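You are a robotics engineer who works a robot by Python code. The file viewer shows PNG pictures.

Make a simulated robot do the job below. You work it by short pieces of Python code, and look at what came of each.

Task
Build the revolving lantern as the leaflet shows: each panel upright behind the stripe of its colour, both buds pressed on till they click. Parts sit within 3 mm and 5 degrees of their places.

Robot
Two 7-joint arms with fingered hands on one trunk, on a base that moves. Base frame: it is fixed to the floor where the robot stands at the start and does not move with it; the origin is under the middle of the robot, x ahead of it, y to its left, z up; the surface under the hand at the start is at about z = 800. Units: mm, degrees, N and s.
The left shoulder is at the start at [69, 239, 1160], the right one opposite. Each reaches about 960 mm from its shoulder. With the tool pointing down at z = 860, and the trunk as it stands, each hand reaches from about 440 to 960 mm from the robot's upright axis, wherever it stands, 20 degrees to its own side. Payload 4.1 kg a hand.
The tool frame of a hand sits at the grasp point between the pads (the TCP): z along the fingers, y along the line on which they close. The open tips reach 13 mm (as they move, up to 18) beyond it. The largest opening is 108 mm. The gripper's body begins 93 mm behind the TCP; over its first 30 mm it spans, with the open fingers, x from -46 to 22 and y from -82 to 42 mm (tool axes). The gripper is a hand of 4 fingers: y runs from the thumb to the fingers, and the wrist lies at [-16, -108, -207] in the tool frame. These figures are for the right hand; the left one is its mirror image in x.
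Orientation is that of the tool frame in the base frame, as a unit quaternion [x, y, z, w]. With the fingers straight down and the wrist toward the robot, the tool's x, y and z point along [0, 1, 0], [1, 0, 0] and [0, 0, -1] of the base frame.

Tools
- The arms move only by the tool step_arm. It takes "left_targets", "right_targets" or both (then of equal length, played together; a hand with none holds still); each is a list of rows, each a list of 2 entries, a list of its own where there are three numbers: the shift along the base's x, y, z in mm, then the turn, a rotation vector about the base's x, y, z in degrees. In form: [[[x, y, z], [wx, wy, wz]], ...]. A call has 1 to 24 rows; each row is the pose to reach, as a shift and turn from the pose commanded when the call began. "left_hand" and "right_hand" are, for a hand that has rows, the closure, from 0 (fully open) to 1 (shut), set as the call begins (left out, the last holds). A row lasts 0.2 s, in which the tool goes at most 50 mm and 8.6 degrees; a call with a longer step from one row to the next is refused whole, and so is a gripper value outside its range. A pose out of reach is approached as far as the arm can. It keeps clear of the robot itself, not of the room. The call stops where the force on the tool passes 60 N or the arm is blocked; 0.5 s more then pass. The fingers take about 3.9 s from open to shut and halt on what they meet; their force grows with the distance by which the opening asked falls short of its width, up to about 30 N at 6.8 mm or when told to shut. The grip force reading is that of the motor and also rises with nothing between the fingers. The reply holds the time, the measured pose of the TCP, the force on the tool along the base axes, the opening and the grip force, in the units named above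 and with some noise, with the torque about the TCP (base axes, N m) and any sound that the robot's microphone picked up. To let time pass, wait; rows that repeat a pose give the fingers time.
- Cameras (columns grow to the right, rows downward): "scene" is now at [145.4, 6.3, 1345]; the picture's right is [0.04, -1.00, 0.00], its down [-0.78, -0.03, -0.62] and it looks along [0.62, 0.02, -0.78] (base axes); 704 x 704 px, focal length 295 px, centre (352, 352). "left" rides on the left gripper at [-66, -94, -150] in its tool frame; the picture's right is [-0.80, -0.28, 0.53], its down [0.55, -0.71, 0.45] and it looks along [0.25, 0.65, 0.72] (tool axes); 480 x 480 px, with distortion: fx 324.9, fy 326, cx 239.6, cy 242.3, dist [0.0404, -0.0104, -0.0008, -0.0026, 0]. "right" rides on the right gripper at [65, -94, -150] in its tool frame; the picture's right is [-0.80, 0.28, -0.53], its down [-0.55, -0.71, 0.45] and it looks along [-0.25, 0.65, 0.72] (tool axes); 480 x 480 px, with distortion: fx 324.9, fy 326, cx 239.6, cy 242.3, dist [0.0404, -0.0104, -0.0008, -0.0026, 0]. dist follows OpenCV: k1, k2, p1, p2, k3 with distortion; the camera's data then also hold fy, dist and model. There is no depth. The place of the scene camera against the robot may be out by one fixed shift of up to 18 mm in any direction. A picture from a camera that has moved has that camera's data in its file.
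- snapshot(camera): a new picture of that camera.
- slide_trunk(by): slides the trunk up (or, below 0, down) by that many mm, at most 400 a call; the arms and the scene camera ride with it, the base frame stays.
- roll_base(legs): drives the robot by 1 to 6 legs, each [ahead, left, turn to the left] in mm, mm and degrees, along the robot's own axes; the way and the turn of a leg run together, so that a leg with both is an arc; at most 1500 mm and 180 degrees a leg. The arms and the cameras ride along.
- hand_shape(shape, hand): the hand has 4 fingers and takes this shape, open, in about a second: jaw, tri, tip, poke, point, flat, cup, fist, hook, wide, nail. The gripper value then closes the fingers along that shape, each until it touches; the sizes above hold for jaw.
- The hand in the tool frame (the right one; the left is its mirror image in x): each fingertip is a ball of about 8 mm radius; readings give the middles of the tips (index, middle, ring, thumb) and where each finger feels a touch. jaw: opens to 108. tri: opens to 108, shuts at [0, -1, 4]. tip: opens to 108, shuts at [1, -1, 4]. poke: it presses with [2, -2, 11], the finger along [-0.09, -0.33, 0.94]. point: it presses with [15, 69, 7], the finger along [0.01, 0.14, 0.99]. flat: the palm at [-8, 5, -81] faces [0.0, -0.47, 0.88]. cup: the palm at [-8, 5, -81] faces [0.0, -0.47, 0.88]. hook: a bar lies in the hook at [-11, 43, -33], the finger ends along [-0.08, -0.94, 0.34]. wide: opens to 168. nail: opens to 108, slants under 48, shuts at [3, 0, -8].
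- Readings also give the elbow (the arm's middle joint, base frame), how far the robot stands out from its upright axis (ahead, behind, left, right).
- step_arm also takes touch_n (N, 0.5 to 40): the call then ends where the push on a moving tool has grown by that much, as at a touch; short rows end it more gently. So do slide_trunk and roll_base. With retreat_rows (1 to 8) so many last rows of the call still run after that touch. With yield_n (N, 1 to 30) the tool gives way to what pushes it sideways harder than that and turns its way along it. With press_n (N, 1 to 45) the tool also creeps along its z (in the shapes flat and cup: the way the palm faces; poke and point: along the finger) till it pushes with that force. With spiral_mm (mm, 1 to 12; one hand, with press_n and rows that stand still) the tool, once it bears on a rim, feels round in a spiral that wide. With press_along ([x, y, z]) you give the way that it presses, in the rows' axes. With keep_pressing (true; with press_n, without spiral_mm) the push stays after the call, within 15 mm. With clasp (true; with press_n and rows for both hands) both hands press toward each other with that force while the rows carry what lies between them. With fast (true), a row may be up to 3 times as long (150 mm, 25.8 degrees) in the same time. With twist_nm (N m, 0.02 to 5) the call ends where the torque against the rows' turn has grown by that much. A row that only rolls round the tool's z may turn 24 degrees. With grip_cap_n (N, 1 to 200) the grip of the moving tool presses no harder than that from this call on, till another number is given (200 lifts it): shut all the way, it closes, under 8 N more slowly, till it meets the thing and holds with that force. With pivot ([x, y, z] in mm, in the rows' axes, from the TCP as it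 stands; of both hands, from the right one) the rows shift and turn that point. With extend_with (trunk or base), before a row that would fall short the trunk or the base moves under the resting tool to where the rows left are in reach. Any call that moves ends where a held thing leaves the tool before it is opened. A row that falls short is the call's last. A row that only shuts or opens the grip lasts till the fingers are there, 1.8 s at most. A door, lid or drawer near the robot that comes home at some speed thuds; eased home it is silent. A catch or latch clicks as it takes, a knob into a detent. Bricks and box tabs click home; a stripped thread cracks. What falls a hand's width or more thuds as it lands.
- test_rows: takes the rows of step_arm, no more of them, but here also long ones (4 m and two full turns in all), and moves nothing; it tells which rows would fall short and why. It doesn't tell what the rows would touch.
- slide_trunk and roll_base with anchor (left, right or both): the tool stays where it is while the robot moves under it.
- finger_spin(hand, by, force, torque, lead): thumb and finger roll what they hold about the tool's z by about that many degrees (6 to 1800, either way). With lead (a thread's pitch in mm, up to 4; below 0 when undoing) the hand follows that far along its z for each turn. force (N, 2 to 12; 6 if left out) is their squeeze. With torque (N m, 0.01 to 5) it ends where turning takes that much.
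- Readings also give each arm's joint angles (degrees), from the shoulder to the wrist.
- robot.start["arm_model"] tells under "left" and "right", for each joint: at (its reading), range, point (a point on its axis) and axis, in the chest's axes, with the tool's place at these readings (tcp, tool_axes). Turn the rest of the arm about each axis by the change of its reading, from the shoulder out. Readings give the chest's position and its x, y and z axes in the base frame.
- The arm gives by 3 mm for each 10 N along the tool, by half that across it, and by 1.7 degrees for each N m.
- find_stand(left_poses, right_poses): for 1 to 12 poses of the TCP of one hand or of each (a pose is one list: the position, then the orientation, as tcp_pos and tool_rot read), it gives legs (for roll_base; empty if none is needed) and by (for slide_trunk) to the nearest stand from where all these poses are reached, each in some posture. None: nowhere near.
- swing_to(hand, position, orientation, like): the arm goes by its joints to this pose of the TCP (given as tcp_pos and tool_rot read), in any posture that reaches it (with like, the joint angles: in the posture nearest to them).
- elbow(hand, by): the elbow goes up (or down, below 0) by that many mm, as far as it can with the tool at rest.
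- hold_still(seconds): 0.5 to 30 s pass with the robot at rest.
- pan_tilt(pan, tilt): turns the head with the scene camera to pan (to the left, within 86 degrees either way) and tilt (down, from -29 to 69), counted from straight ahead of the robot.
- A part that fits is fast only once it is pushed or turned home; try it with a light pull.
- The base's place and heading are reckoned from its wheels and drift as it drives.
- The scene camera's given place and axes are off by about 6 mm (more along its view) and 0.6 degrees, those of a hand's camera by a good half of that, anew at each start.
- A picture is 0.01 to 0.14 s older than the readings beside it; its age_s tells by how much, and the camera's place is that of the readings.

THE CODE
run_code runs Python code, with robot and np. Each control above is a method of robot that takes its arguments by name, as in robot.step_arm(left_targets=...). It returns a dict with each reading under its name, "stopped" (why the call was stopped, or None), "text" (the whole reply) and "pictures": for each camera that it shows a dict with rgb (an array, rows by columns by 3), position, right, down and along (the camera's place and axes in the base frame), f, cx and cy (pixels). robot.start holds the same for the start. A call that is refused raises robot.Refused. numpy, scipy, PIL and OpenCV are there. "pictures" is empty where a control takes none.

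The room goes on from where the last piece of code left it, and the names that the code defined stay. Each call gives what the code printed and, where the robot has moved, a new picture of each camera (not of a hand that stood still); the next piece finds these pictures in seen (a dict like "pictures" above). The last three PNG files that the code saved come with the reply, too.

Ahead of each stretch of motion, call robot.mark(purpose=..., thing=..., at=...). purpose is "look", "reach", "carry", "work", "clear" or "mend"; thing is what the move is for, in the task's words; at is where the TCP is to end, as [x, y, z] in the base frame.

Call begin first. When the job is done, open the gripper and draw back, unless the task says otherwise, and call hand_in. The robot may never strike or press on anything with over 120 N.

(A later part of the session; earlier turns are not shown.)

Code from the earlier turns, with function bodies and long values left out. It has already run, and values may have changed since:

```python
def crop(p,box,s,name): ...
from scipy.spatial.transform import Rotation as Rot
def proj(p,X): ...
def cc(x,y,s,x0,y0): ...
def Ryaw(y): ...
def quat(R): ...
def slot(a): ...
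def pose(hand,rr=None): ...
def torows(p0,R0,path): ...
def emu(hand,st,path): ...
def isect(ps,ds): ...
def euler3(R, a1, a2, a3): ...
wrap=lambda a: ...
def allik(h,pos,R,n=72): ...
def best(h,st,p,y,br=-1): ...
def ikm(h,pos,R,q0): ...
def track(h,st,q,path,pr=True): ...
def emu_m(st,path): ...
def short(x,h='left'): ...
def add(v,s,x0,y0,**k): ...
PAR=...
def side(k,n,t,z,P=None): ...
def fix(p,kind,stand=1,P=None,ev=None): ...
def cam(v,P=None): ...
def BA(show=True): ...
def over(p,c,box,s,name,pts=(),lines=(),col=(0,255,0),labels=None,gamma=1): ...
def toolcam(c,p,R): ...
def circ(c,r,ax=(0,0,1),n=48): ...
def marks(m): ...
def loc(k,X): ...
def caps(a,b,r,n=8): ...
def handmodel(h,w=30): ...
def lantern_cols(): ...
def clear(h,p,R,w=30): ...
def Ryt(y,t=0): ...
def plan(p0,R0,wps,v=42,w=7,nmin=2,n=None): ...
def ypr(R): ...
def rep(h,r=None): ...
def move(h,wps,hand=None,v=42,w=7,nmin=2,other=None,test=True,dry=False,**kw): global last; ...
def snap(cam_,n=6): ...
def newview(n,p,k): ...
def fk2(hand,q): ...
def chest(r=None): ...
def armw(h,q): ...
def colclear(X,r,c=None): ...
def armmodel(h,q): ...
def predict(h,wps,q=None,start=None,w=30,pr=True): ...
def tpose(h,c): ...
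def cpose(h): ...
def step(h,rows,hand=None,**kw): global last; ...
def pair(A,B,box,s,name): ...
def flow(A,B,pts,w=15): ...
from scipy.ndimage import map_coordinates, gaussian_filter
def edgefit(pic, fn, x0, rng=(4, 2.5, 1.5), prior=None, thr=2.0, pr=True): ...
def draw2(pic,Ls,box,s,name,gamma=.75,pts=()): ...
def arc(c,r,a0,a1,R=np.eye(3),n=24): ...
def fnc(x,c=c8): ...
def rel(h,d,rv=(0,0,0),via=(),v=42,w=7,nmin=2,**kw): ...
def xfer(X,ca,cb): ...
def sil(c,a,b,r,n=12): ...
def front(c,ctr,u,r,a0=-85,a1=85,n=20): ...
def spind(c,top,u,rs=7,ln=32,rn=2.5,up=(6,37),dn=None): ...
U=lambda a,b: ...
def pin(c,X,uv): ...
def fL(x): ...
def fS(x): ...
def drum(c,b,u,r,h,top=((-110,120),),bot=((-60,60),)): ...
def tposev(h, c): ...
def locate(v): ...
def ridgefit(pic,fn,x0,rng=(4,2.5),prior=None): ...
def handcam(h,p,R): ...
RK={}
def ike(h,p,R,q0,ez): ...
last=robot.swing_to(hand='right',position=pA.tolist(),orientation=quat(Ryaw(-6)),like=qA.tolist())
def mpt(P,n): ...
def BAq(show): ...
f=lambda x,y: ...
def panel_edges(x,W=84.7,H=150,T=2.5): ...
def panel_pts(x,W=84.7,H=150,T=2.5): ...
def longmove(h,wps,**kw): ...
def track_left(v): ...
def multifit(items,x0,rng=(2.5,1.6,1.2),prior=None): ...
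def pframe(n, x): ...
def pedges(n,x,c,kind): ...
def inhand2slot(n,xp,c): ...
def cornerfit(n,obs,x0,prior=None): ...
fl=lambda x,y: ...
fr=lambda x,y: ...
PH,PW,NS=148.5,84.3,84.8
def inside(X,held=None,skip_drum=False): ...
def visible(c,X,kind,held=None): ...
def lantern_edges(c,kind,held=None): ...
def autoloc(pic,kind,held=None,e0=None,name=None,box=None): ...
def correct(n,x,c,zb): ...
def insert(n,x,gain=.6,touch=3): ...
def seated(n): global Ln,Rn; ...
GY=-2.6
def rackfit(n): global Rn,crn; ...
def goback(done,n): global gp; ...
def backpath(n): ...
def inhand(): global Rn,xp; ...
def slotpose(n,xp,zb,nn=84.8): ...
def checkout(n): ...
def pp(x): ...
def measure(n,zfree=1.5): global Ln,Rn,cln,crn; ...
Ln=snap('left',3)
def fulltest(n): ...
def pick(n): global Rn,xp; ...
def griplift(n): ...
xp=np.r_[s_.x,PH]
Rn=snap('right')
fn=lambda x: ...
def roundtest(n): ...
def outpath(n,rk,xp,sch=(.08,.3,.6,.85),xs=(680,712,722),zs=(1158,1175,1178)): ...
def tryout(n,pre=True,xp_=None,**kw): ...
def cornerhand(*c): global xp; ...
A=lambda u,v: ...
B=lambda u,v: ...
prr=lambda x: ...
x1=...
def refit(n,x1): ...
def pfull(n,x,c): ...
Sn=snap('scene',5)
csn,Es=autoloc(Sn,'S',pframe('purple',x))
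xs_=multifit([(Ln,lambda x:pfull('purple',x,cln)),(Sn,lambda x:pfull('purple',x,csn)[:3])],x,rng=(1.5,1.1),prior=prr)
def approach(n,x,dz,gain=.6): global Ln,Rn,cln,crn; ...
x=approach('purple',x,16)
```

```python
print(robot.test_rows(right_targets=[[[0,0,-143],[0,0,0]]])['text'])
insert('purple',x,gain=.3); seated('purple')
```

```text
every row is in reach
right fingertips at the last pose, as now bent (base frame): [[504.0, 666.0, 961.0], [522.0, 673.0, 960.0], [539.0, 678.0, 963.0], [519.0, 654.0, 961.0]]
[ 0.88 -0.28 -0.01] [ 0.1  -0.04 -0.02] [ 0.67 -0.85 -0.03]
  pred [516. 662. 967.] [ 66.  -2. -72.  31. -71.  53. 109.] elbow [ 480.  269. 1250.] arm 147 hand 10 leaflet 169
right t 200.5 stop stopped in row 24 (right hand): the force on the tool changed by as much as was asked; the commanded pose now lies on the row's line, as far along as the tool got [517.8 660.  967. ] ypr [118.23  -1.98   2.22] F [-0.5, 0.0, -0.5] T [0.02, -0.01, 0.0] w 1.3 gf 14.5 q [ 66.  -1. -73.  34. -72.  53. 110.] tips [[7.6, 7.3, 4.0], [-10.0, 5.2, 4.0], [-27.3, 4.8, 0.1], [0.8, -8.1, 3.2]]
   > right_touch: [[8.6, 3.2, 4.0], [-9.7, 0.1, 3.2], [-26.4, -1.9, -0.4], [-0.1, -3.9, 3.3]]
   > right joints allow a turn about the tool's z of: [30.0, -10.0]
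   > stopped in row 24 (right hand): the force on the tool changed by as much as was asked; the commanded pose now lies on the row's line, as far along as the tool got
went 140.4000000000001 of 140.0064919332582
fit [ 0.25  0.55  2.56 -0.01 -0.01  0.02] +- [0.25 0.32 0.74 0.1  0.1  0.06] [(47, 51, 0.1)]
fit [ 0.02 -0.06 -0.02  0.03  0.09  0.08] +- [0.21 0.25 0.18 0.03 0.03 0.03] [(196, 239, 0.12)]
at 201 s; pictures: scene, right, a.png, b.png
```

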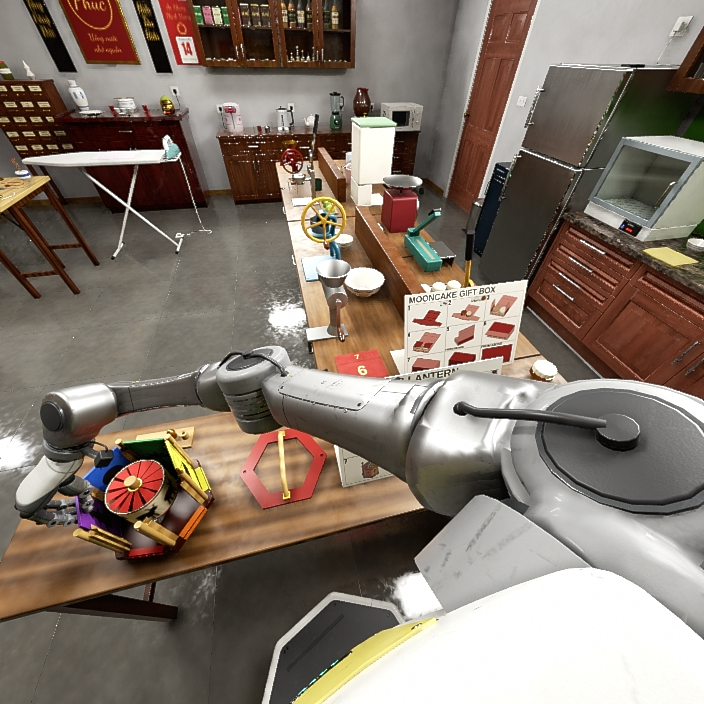

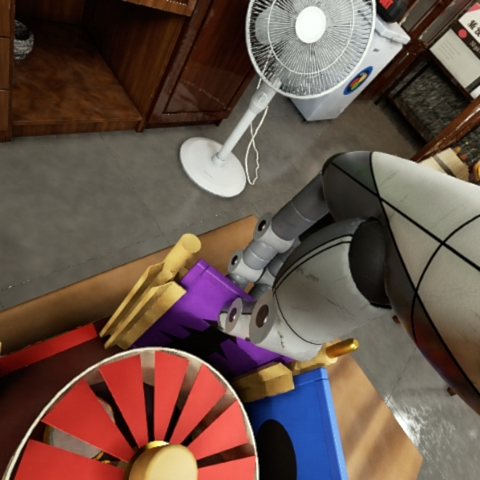

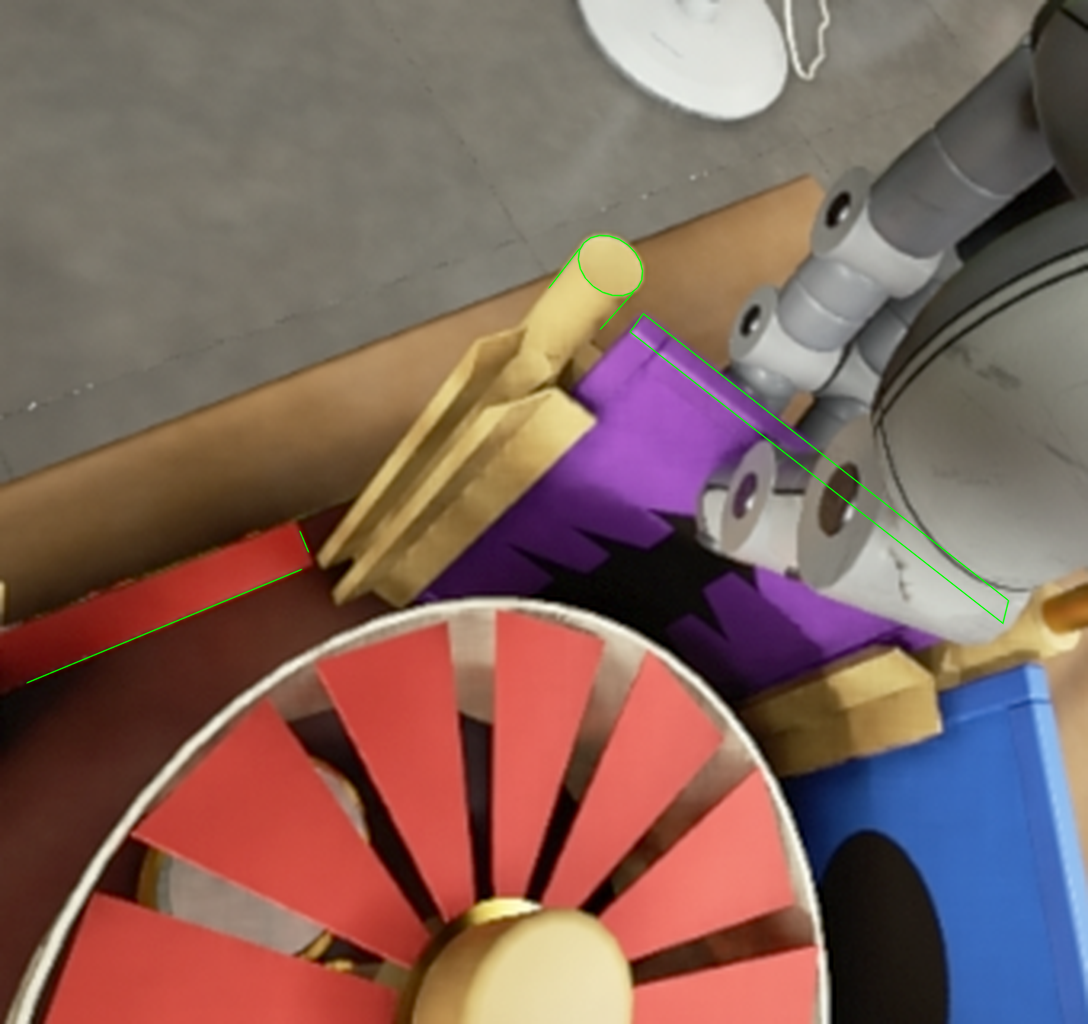

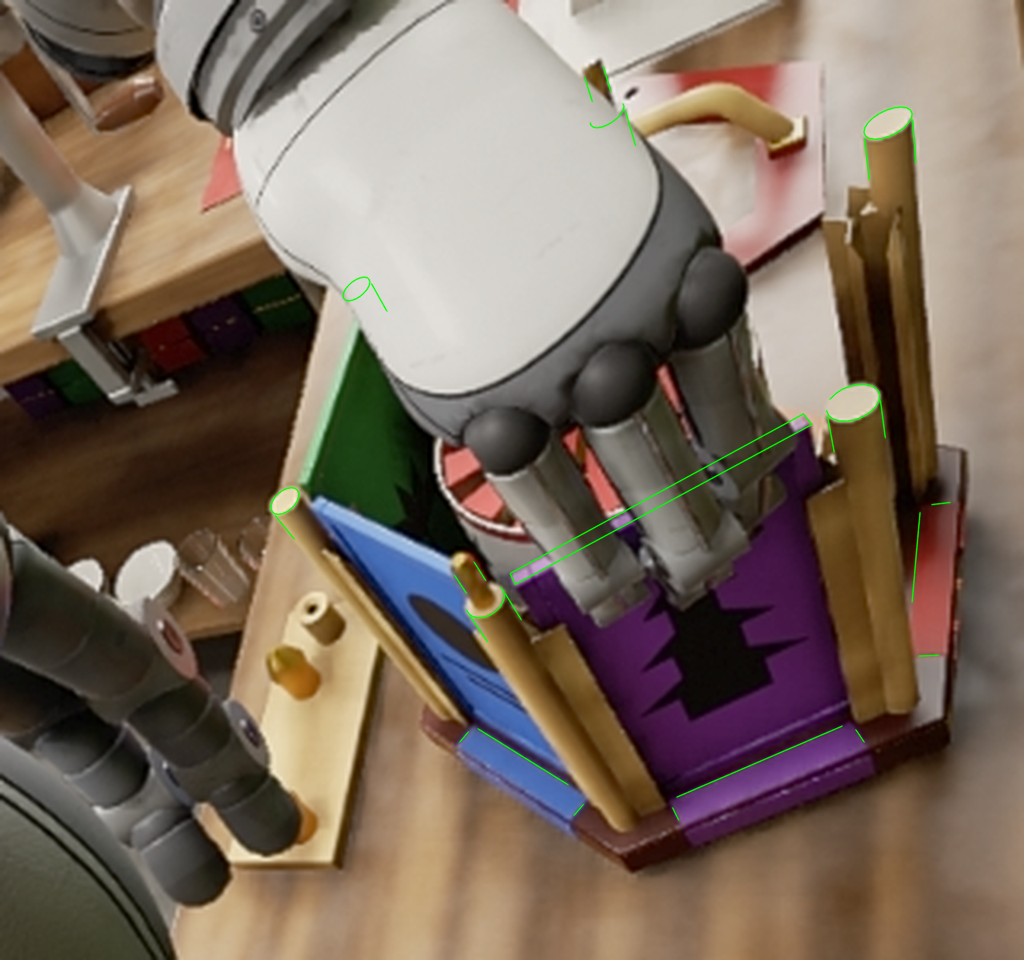

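```python
def backpath(n,sch=None):
    sch=sch or BS
    p,R=pose('right'); y0=ypr(R)[0]; f=lambda a:Ryaw(y0+(GY-y0)*a); g=RK[n]+[1.8,1.6,0]+Ryaw(GY)@[4,0,0]
    return [(p+[0,0,72],R),(np.array([(3*p[0]+740)/4,p[1]-70,1120]),f(sch[0])),(np.array([715,230,1155]),f(sch[1])),(np.array([700,-130,1160]),f(sch[2])),(np.array([(g[0]+620)/2,-395,1125]),f(sch[3])),(g+[0,0,70],f(1)),(g+[0,0,30],f(1))]
def roundtest(n,bs,sch,pr=False):
    xp_=np.array([-6,0,-8,1.5,-1.5,7.5,PH]); g=RK[n]+Ryaw(GY)@[4,.3,7.3]
    P_=backpath(n,bs)+[(g,Ryaw(GY)),(g+[0,0,162],Ryaw(GY))]+outpath(n,RK[n],xp_)
    s_,Rt=slotpose(n,xp_,984); y=ypr(Rt)[0]; f=lambda a:Ryaw(GY+(y-GY)*a)
    for i,a in zip(range(9,13),sch): P_[i]=(P_[i][0],f(a))
    P_=P_+[(P_[-1][0]-[0,0,160],P_[-1][1])]
    q1=predict('right',P_[:8],w=14,pr=False); q=predict('right',P_,w=10,pr=pr)
    print(bs,sch,q1.round(),q.round(),robot.test_rows(right_targets=torows(*pose('right'),P_))['text'].split('\n')[0][:110])
for bs in [(.06,.35,.68,.95),(.06,.25,.55,.85),(.1,.6,.95,1)]:
    for sch in [(.4,.8,1,1),(0,.1,.5,.85)]:
        roundtest('orange',bs,sch)
```

```text
(0.06, 0.35, 0.68, 0.95) (0.4, 0.8, 1, 1) [ 108.  149. -175.   90.   27.   12.   50.] [  77.   23.  -96.   95. -145.   48.  257.] right hand would fall short: row 14, 15, 16 (row 14: joint 5, 7 at its end (1 is at the shoulder); short by 63
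(0.06, 0.35, 0.68, 0.95) (0, 0.1, 0.5, 0.85) [ 108.  149. -175.   90.   27.   12.   50.] [ 44.  21. -77. 106.  15. -66.  59.] every row is in reach
(0.06, 0.25, 0.55, 0.85) (0.4, 0.8, 1, 1) [  40.  101. -147.  101.  105.   53.   11.] [  61.   24.  -77.   96. -147.   57.  236.] right hand would fall short: row 14, 15, 16 (row 14: joint 5, 7 at its end (1 is at the shoulder); short by 63
(0.06, 0.25, 0.55, 0.85) (0, 0.1, 0.5, 0.85) [  40.  101. -147.  101.  105.   53.   11.] [ 63.  25. -98. 106.  17. -57.  83.] every row is in reach
(0.1, 0.6, 0.95, 1) (0.4, 0.8, 1, 1) [ 120.  166. -156.   74.  -50.   30.  108.] [  97.   13. -137.  103.    3.  -39.  141.] right hand would fall short: row 14, 15, 16 (row 14: joint 5, 7 at its end (1 is at the shoulder); short by 63
(0.1, 0.6, 0.95, 1) (0, 0.1, 0.5, 0.85) [ 120.  166. -156.   74.  -50.   30.  108.] [  74.   23.  -92.   96. -145.   50.  252.] every row is in reach
at 201 s; pictures: scene
```

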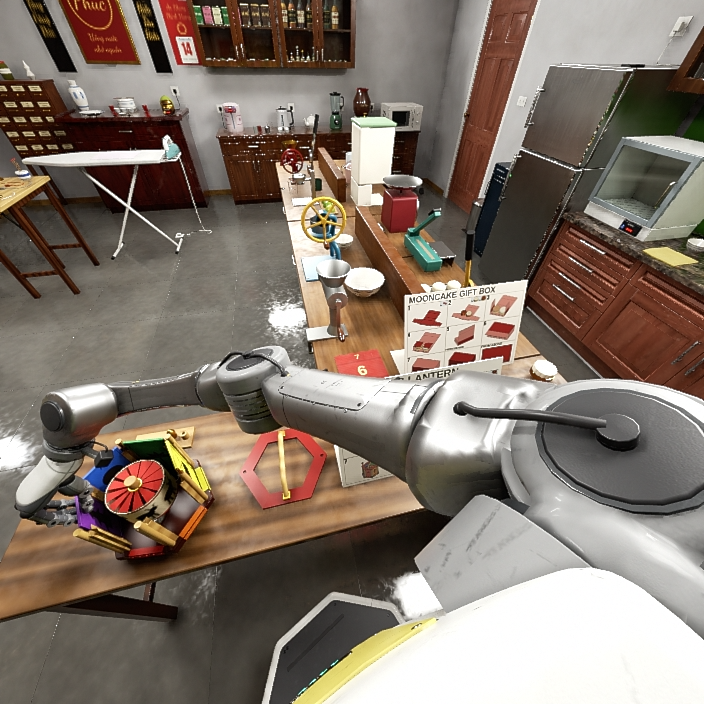

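```python
BS=(.06,.25,.55,.85); SCH=(0,.1,.5,.85)
roundtest('orange',BS,SCH,pr=True)
```

```text
pred [ 518.  660. 1039.] [ 72.   4. -72.  43. -72.  55. 119.] elbow [ 513.  251. 1287.] arm 159 hand 18 leaflet 169
  pred [ 573.  590. 1120.] [ 76.  21. -72.  62. -75.  55. 135.] elbow [ 570.  168. 1342.] arm 219 hand 43 leaflet 176
  pred [ 715.  230. 1155.] [ 59.  68. -63.  86. -67.  54. 131.] elbow [ 534. -148. 1383.] arm 298 hand 132 leaflet 200
  pred [ 700. -130. 1160.] [ 20. 108. -56.  92. -24.  35. 104.] elbow [ 349. -291. 1510.] arm 491 hand 329 leaflet 233
  pred [ 506. -395. 1125.] [  34.  127. -114.  104.   52.   31.   42.] elbow [ 255. -283. 1597.] arm 702 hand 628 leaflet 216
  pred [ 391. -427. 1034.] [  45.  120. -140.  108.   92.   37.   13.] elbow [ 269. -300. 1555.] arm 712 hand 860 leaflet 274
  pred [ 391. -427.  994.] [  44.  111. -145.  105.   99.   45.   11.] elbow [ 313. -303. 1515.] arm 701 hand 862 leaflet 279
  pred [ 390. -429.  956.] [  40.  101. -147.  101.  105.   53.   11.] elbow [ 351. -300. 1469.] arm 687 hand 858 leaflet 269
  pred [ 390. -429. 1118.] [  40.  134. -129.  113.   74.   30.   27.] elbow [ 206. -275. 1617.] arm 692 hand 860 leaflet 274
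  pred [ 607. -385. 1158.] [ 27. 126. -91. 105.  61.   9.  57.] elbow [ 277. -277. 1599.] arm 717 hand 834 leaflet 249
  pred [ 712. -150. 1175.] [ 60. 114. -92. 121.  50. -29.  69.] elbow [ 324. -292. 1538.] arm 705 hand 643 leaflet 235
  pred [ 722.  150. 1178.] [ 70.  85. -86. 127.  47. -49.  70.] elbow [ 483. -210. 1471.] arm 508 hand 400 leaflet 245
  pred [ 620.  376. 1182.] [ 79.  58. -86. 128.  46. -60.  73.] elbow [ 579.  -55. 1436.] arm 387 hand 208 leaflet 248
  pred [ 495.  522. 1167.] [ 82.  33. -86. 124.  40. -68.  82.] elbow [ 592.  103. 1398.] arm 337 hand 158 leaflet 241
  pred [ 495.  522. 1125.] [ 77.  32. -89. 122.  34. -67.  82.] elbow [ 588.  103. 1366.] arm 297 hand 118 leaflet 205
  pred [495. 522. 965.] [ 63.  25. -98. 106.  17. -57.  83.] elbow [ 554.  102. 1255.] arm 159 hand 6 leaflet 87
(0.06, 0.25, 0.55, 0.85) (0, 0.1, 0.5, 0.85) [  40.  101. -147.  101.  105.   53.   11.] [ 63.  25. -98. 106.  17. -57.  83.] every row is in reach
at 201 s; pictures: scene
```

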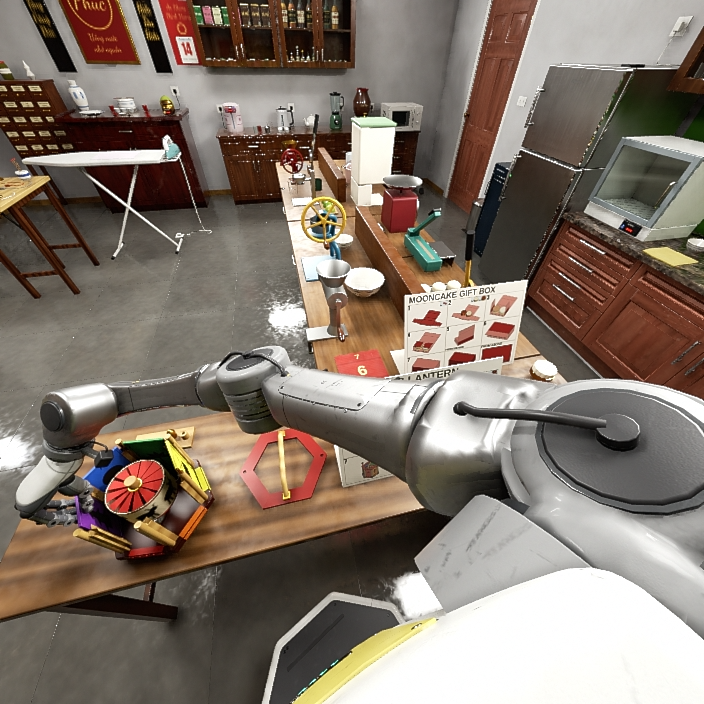

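```python
goback('purple','orange'); tryout('orange',sch=SCH)
```

```text
pred [ 518.  660. 1039.] [ 72.   4. -72.  43. -72.  55. 119.] elbow [ 513.  251. 1287.] arm 159 hand 19 leaflet 169
  pred [ 573.  590. 1120.] [ 76.  21. -72.  62. -75.  55. 135.] elbow [ 570.  168. 1342.] arm 219 hand 43 leaflet 176
  pred [ 715.  230. 1155.] [ 59.  68. -63.  86. -67.  54. 131.] elbow [ 534. -148. 1383.] arm 298 hand 132 leaflet 200
  pred [ 700. -130. 1160.] [ 20. 108. -56.  92. -24.  35. 104.] elbow [ 349. -291. 1510.] arm 491 hand 328 leaflet 233
  pred [ 506. -395. 1125.] [  34.  127. -114.  104.   52.   31.   42.] elbow [ 255. -283. 1597.] arm 702 hand 628 leaflet 216
  pred [ 391. -427. 1034.] [  45.  120. -140.  108.   92.   37.   13.] elbow [ 269. -300. 1555.] arm 712 hand 860 leaflet 274
  pred [ 391. -427.  994.] [  44.  111. -145.  105.   99.   45.   11.] elbow [ 313. -303. 1515.] arm 701 hand 862 leaflet 279
right t 202.4 stop None [517.8 659.9 967.2] ypr [118.23  -1.84   2.14] F [-0.7, -1.0, 0.1] T [-0.02, 0.01, 0.01] w 15.0 gf 0.0 q [ 66.  -0. -73.  34. -72.  53. 111.] tips [[9.3, 14.1, 3.8], [-10.4, 14.2, 3.8], [-27.0, 14.7, 0.0], [0.1, -15.8, 2.5]]
   > left_mean force: [-0.33, 0.1, 0.02]
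   > right_mean force: [-0.13, -0.02, 0.33]
   > right joints allow a turn about the tool's z of: [30.0, -10.0]
v 69
right t 207.8 stop None [ 388.3 -427.5  994.3] ypr [-2.92 -0.   -0.16] F [-0.5, 0.1, -0.1] T [0.02, -0.01, 0.0] w 14.9 gf 0.1 q [  25.  111. -126.  106.  101.   46.   10.] tips [[9.3, 14.1, 3.8], [-10.4, 14.2, 3.8], [-27.0, 14.7, 0.0], [0.1, -15.8, 2.5]]
   > right joints allow a turn about the tool's z of: [40.0, -290.0]
[308.5, -305.3, 1517.3]
fit [ 393.99 -435.49    0.1 ] +- [0.12 0.11 0.25] [(38, 46, 0.09)]
moved by [ 4.73 -2.42]
{'sch': (0, 0.1, 0.5, 0.85)} [  66.   24. -101.  105.   19.  -57.   86.] every row is in reach
at 208 s; pictures: scene, right, a.png
```

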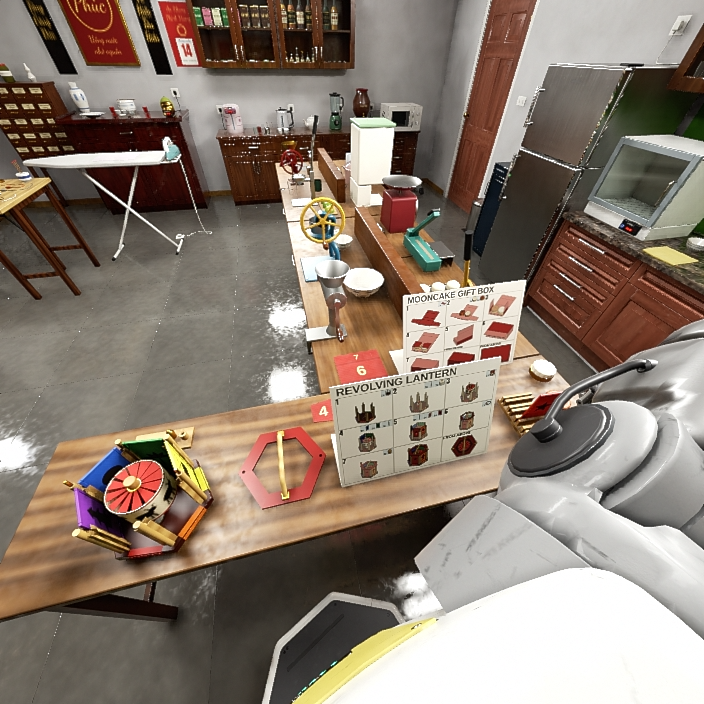

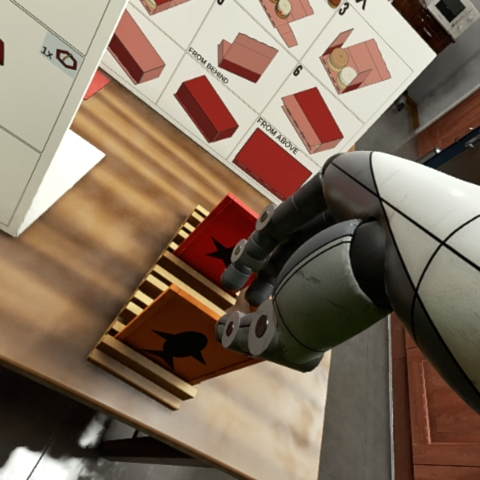

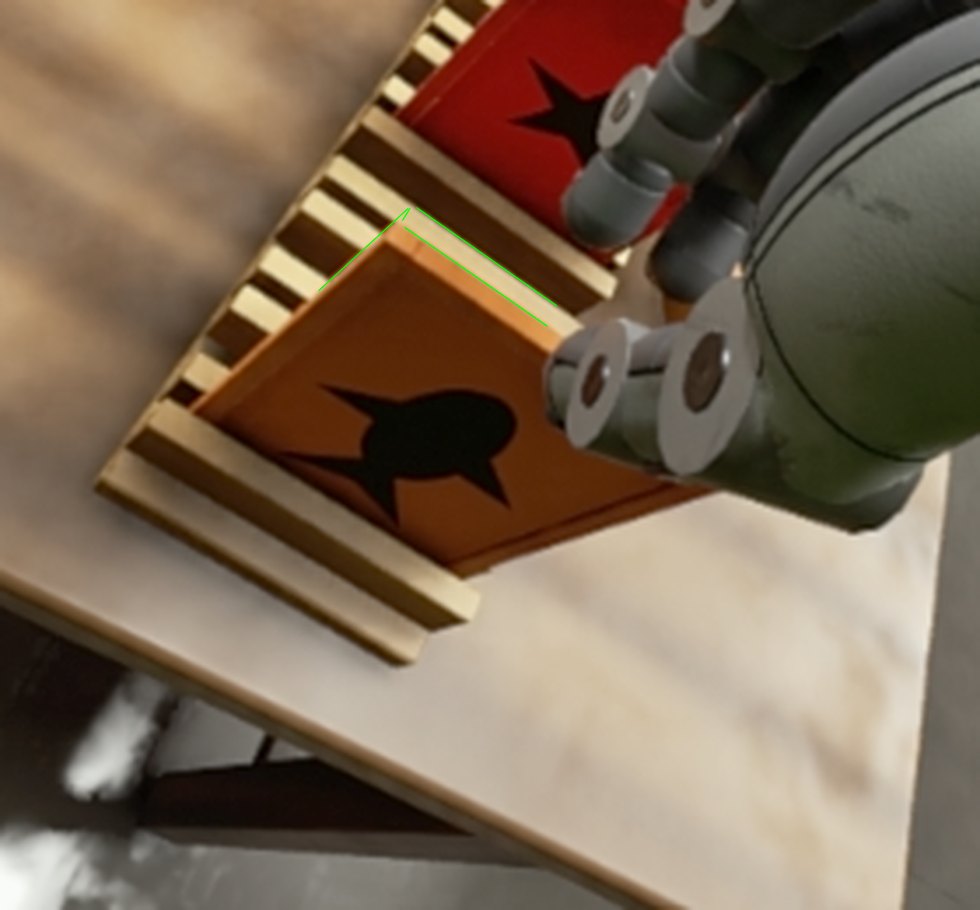

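```python
def rackfit(n,c0=None,rg=2.0):
    global Rn,crn
    Rn=snap('right'); crn=fix(Rn,'R'); zt,W,py=PAR['pan']
    c0=C0 if c0 is None else c0
    def fn(x):
        Rp=Ryaw(py+x[2]); b=np.array([x[0],x[1],zt]); w=PW/2
        return [proj(crn,np.linspace(a,b_,m)@Rp.T+b) for a,b_,m in[([w-1,2.4,0],[w-34,2.4,0],14),([w-1,-2.4,0],[w-34,-2.4,0],14),([w,2.4,2],[w,2.4,50],14),([w,1.5,0],[w,-1.5,0],4)]]
    im=gaussian_filter(Rn['rgb'].astype(float),(.6,.6,0)); gm=np.sqrt(sum((g**2).sum(2) for g in np.gradient(im,axis=(0,1)))); best_=(-1,None)
    for dx in np.arange(-rg,rg+.1,.5):
        for dy in np.arange(-4,4.1,.5):
            x=[c0[0]+dx,c0[1]+dy,0]; u=np.concatenate(fn(x))-.5; sc=np.sqrt(map_coordinates(gm,[u[:,1],u[:,0]],order=1)).mean()
            if sc>best_[0]: best_=(sc,x)
    x=multifit([(Rn,fn)],best_[1],rng=(1.5,1.1),prior=lambda x:[x[2]/1]); print('moved by',x[:2]-RK[n][:2])
    draw2(Rn,fn(x),(60,220,340,480),3.5,'a.png'); return np.array([x[0],x[1],zt])
C0=np.array([390,-432.5]); gp=rackfit('orange'); C0=gp[:2]+[.8,0]
```

```text
fit [ 389.66 -433.74    0.14] +- [0.16 0.08 0.35] [(40, 46, 0.25)]
moved by [ 0.4  -0.68]
at 208 s; pictures: a.png
```

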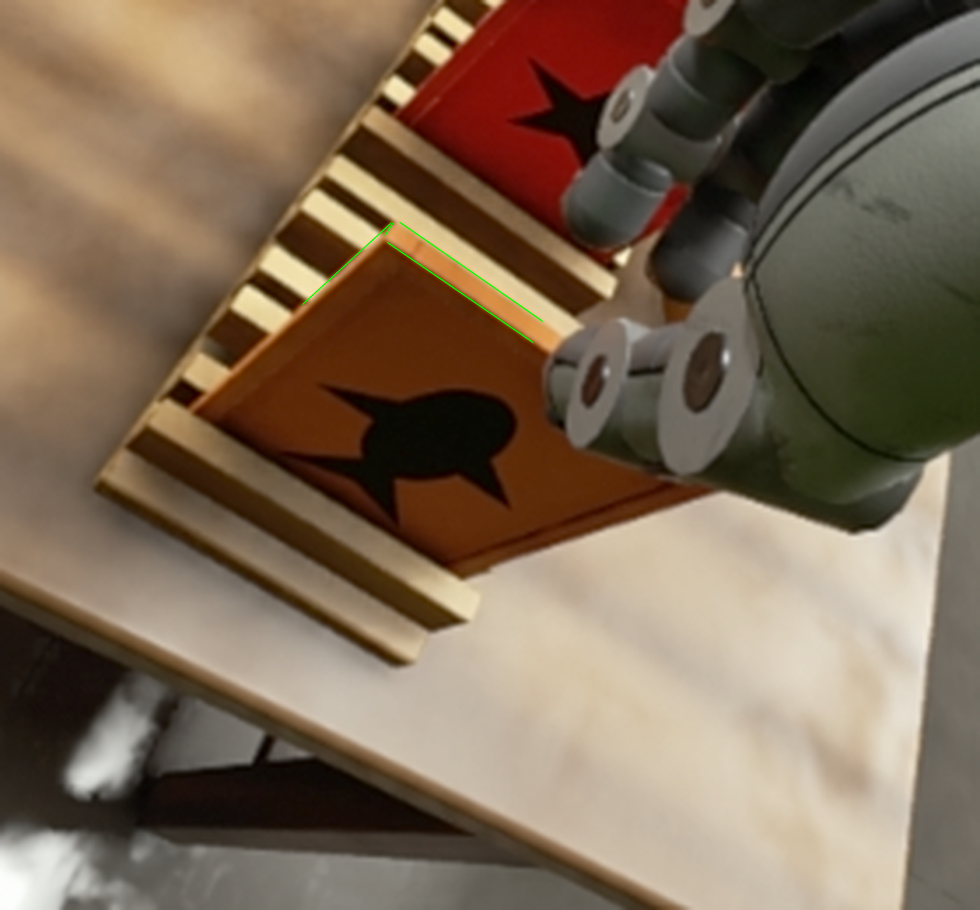

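```python
pick('orange')
```

```text
[  2.75  -2.96 -38.28] [0.07 0.08 0.16]
right t 210.5 stop None [ 392.5 -428.6  955. ] ypr [-2.75 -0.08 -0.08] F [0.1, 0.0, 0.9] T [-0.01, 0.0, -0.05] w 14.9 gf 0.1 q [  23.  104. -126.  102.  104.   49.    9.] tips [[9.3, 14.1, 3.8], [-10.4, 14.2, 3.8], [-27.0, 14.7, 0.0], [0.1, -15.8, 2.5]]
   > right joints allow a turn about the tool's z of: [40.0, -290.0]
fit [ 390.02 -432.98    0.25] +- [0.1  0.07 0.22] [(39, 46, 0.03)]
moved by [0.76 0.09]
top edge in tool [-5.84 -1.99 -9.16]
right t 212.0 stop None [ 392.  -428.7  955.4] ypr [-2.75 -0.08 -0.08] F [0.0, 0.3, -0.4] T [0.04, -0.02, -0.02] w 0.6 gf 15.3 q [  23.  104. -126.  102.  104.   49.    9.] tips [[9.1, 5.5, 4.5], [-10.0, 4.9, 3.1], [-27.3, 2.9, 1.1], [0.9, -10.3, 2.6]]
   > left_mean force: [-0.14, -0.08, 0.05]
   > right_mean force: [-0.12, 0.07, -0.04]
   > right_touch: [[9.1, -0.7, 5.5], [-9.5, -1.0, 2.5], [-26.4, -2.4, 1.3], [-0.1, -5.0, 3.5]]
   > right joints allow a turn about the tool's z of: [40.0, -290.0]
right t 214.5 stop None [ 392.8 -426.6 1116.9] ypr [-2.75 -0.09 -0.24] F [-0.1, -0.3, 0.1] T [0.01, 0.0, 0.0] w 0.8 gf 15.2 q [  21.  130. -117.  114.   84.   38.   22.] tips [[10.4, 4.4, 3.5], [-10.0, 4.9, 3.1], [-27.1, 3.3, 1.5], [0.9, -10.3, 2.6]]
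   > right_touch: [[10.2, 0.2, 3.8], [-9.3, -1.9, 3.6], [-27.4, -2.5, -0.8], [-0.1, -5.4, 3.1]]
   > right joints allow a turn about the tool's z of: [40.0, -360.0]
fit [ -5.47  -1.8  -10.3    1.57   1.06   4.85] +- [0.12 0.21 0.37 0.05 0.07 0.13] [(83, 90, 0.08)]
at 215 s; pictures: scene, right, a.png, b.png
```

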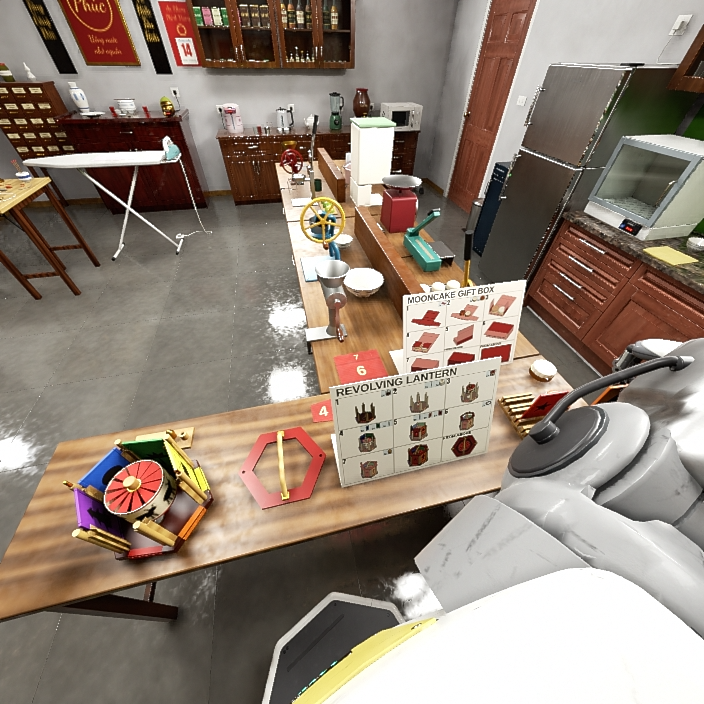

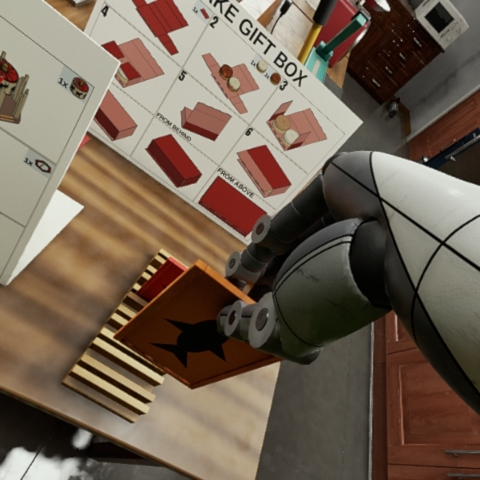

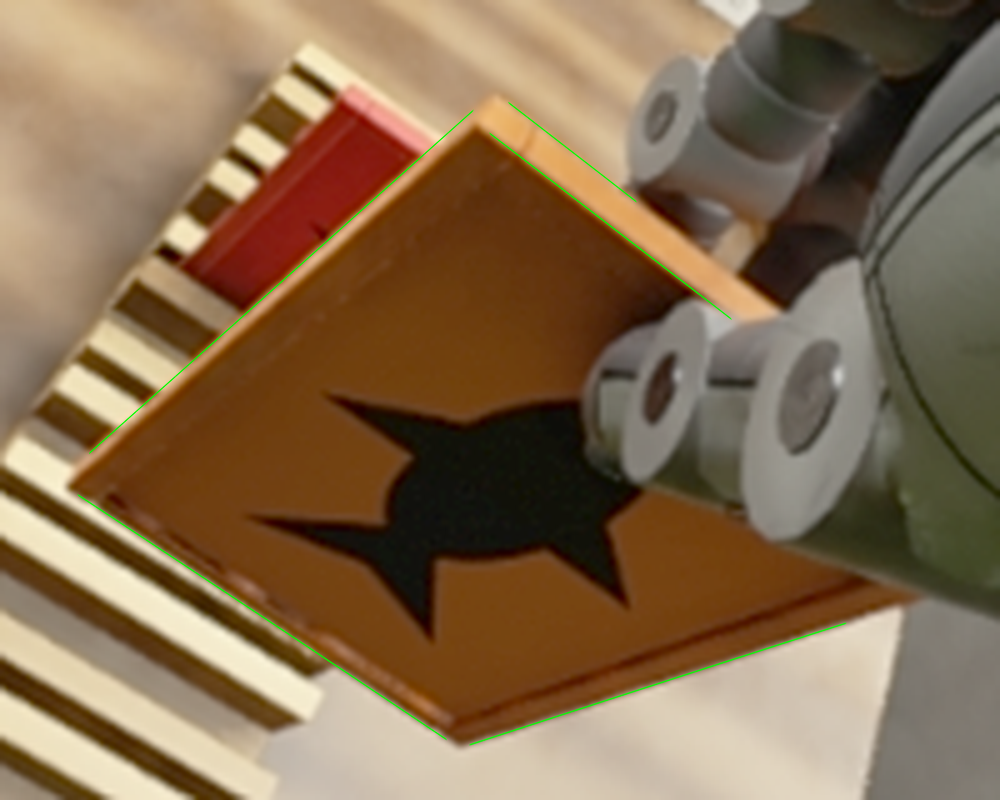

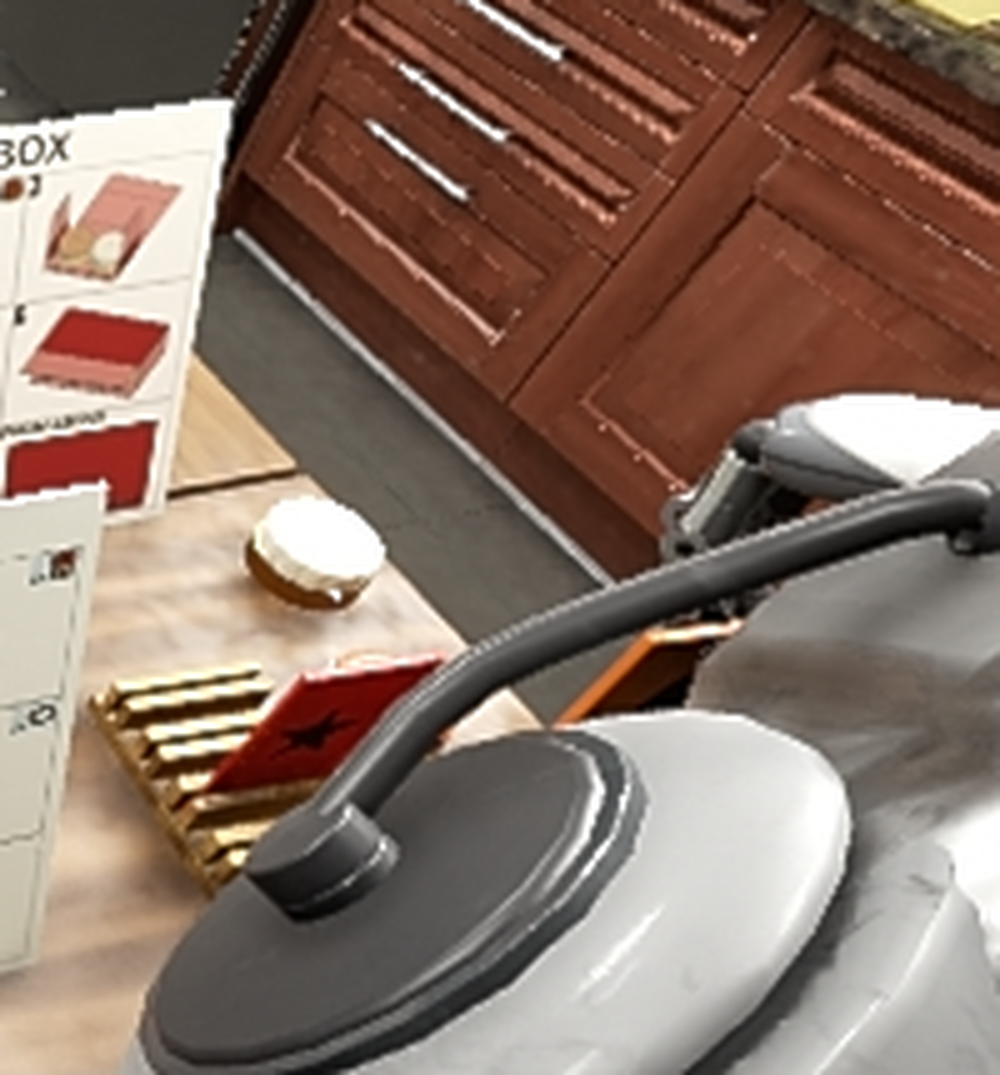

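```python
P_=outpath('orange',RK['orange'],xp,sch=SCH); Pf=P_+[(P_[-1][0]-[0,0,160],P_[-1][1])]
q=predict('right',Pf,w=10); t=robot.test_rows(right_targets=torows(*pose('right'),Pf))['text']; print(t)
assert 'every row' in t and q[5]<0
longmove('right',P_)
print(last['right_joint angles'],last['right_elbow'])
x,xh=measure('orange')
```

```text
pred [ 607. -385. 1158.] [ 19. 126. -84. 106.  71.  10.  49.] elbow [ 286. -274. 1606.] arm 720 hand 833 leaflet 248
  pred [ 712. -150. 1175.] [ 66. 113. -98. 121.  49. -31.  69.] elbow [ 324. -296. 1535.] arm 705 hand 643 leaflet 236
  pred [ 722.  150. 1178.] [ 76.  85. -92. 127.  46. -48.  74.] elbow [ 486. -206. 1482.] arm 506 hand 400 leaflet 245
  pred [ 621.  377. 1182.] [ 83.  57. -91. 128.  45. -58.  78.] elbow [ 579.  -48. 1456.] arm 386 hand 209 leaflet 248
  pred [ 497.  523. 1164.] [ 86.  32. -91. 123.  40. -69.  87.] elbow [ 589.  119. 1422.] arm 336 hand 157 leaflet 259
  pred [ 497.  523. 1122.] [ 82.  30. -94. 121.  34. -68.  88.] elbow [ 587.  120. 1390.] arm 297 hand 117 leaflet 224
  pred [497. 523. 962.] [  67.   23. -103.  105.   17.  -59.   89.] elbow [ 557.  122. 1275.] arm 158 hand 5 leaflet 104
every row is in reach
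right fingertips at the last pose, as now bent (base frame): [[491.0, 531.0, 958.0], [507.0, 520.0, 960.0], [520.0, 508.0, 962.0], [489.0, 513.0, 959.0]]
v 58
right t 220.5 stop None [ 497.9  520.2 1124.2] ypr [55.46 -1.36 -0.9 ] F [0.5, -0.3, 0.6] T [0.02, -0.01, 0.03] w 0.7 gf 15.2 q [ 69.  28. -81. 122.  32. -78.  76.] tips [[8.7, 6.5, 5.4], [-10.0, 4.9, 3.1], [-27.1, 1.8, 0.1], [0.9, -10.3, 2.6]]
   > right_touch: [[8.4, 1.0, 4.5], [-9.9, -1.4, 2.9], [-25.7, -3.6, -0.7], [0.2, -5.2, 3.1]]
   > right joints allow a turn about the tool's z of: [100.0, -240.0]
[69.1, 28.2, -80.6, 122.3, 32.3, -78.2, 75.6] [571.8, 106.0, 1308.3]
fit [-1.1  -0.17  0.29  0.05  0.12  0.  ] +- [0.26 0.26 0.23 0.04 0.04 0.03] [(143, 164, 0.12)]
fit [-0.6  -0.07  0.84 -0.03  0.12 -0.01] +- [0.22 0.23 0.17 0.03 0.03 0.02] [(210, 224, 0.11)]
guess [ 85.79   0.8  983.78   0.04   0.1   -0.04 148.5   84.3 ]
slide 1.5
fit [ 85.83   2.91 981.03   1.47  -0.07   0.61 148.51  84.3 ] +- [0.09 0.13 0.13 0.07 0.08 0.13 0.1  0.05] [(55, 74, 0.19), (20, 66, 0.0)]
in hand [ -7.41   1.61  -7.38   3.01   0.94   5.48 148.51]
at 220 s; pictures: scene, right, a.png, b.png
```

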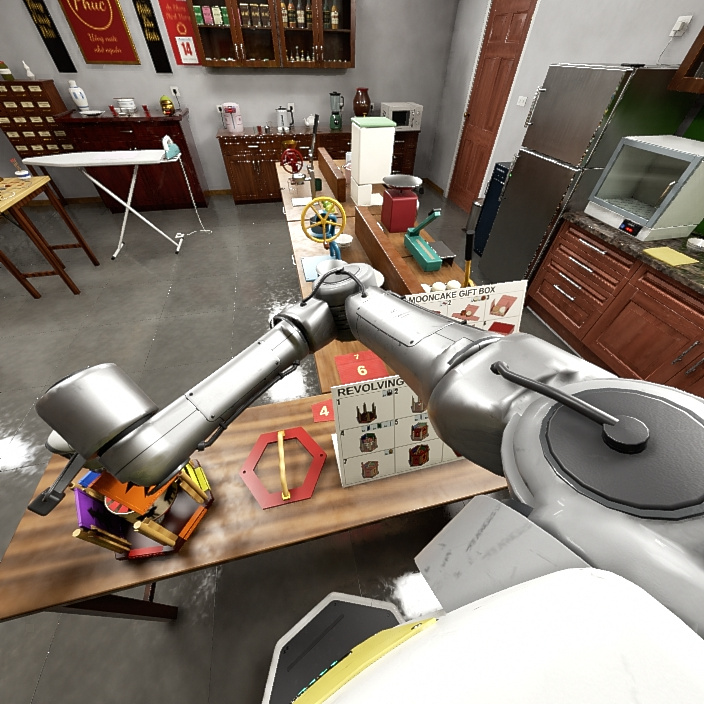

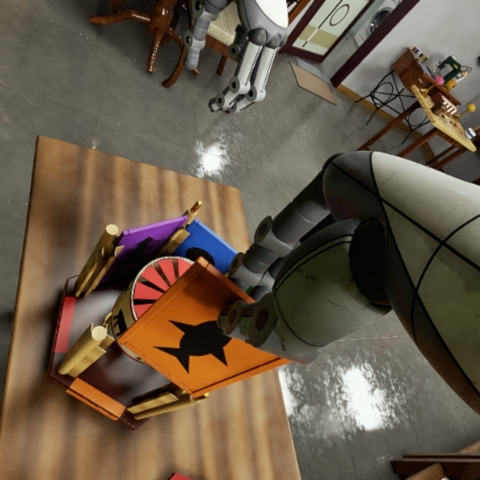

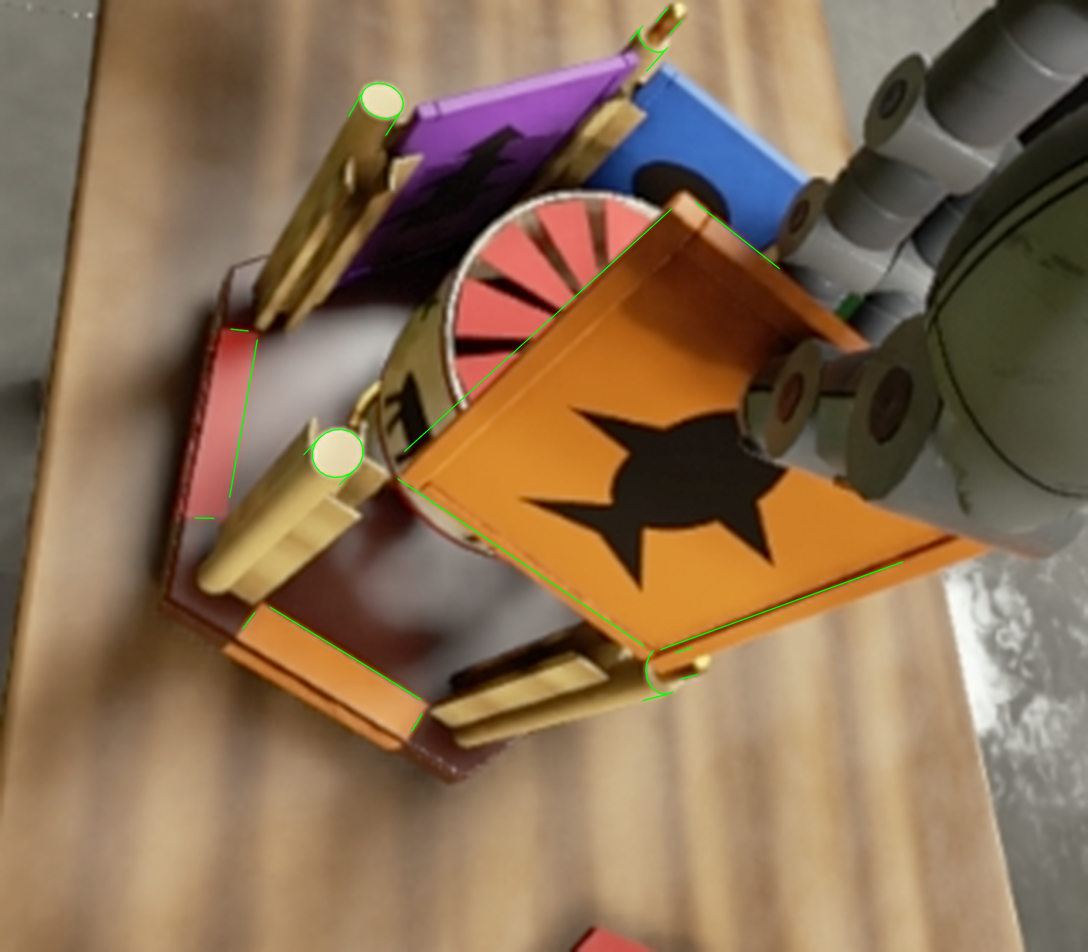

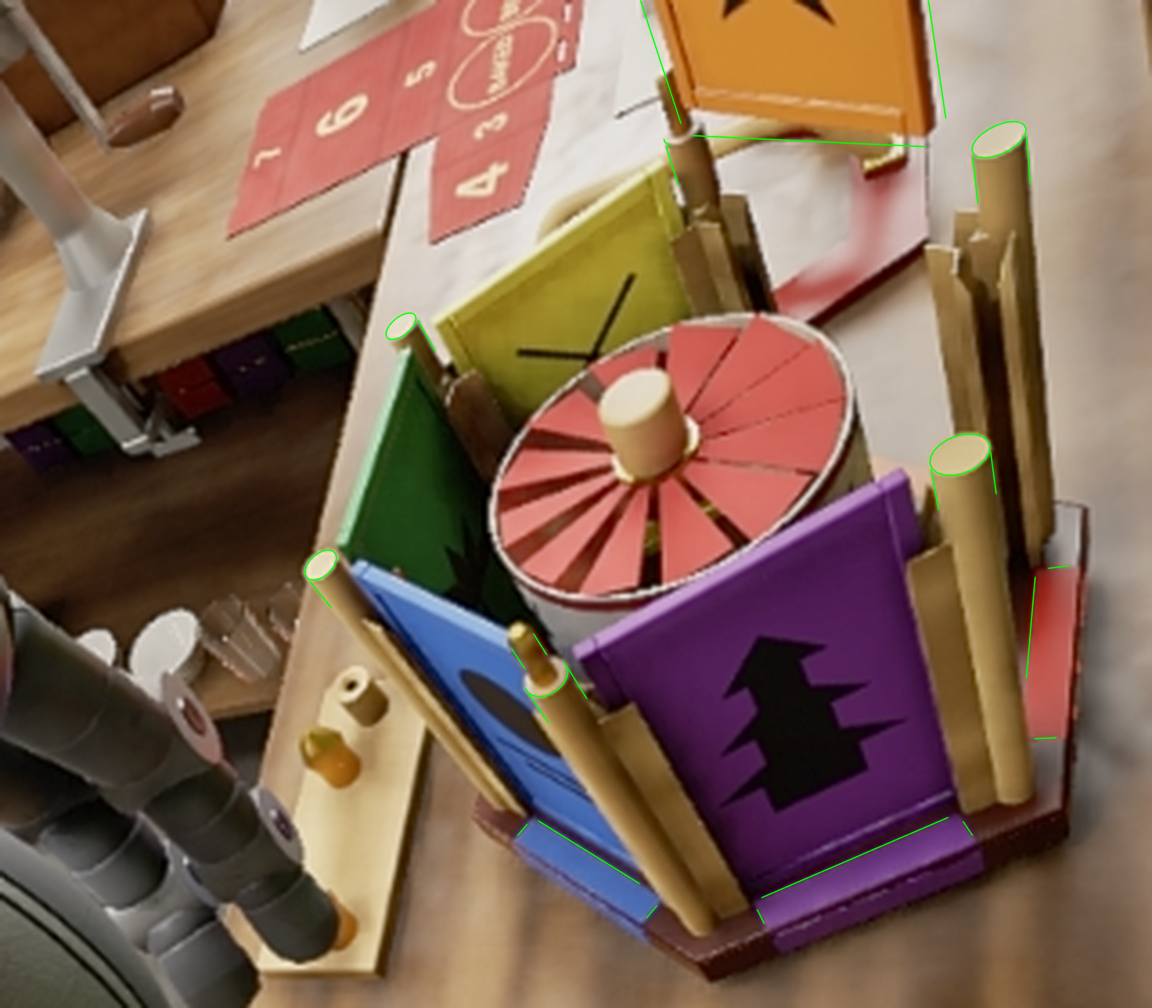

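```python
crop(Rn,(90,240,300,430),5,'a.png'); crop(Ln,(320,0,460,100),8,'b.png'); Sn=snap('scene',5); crop(Sn,(70,430,230,570),7,'c.png')
```

```text
at 220 s; pictures: a.png, b.png, c.png
```

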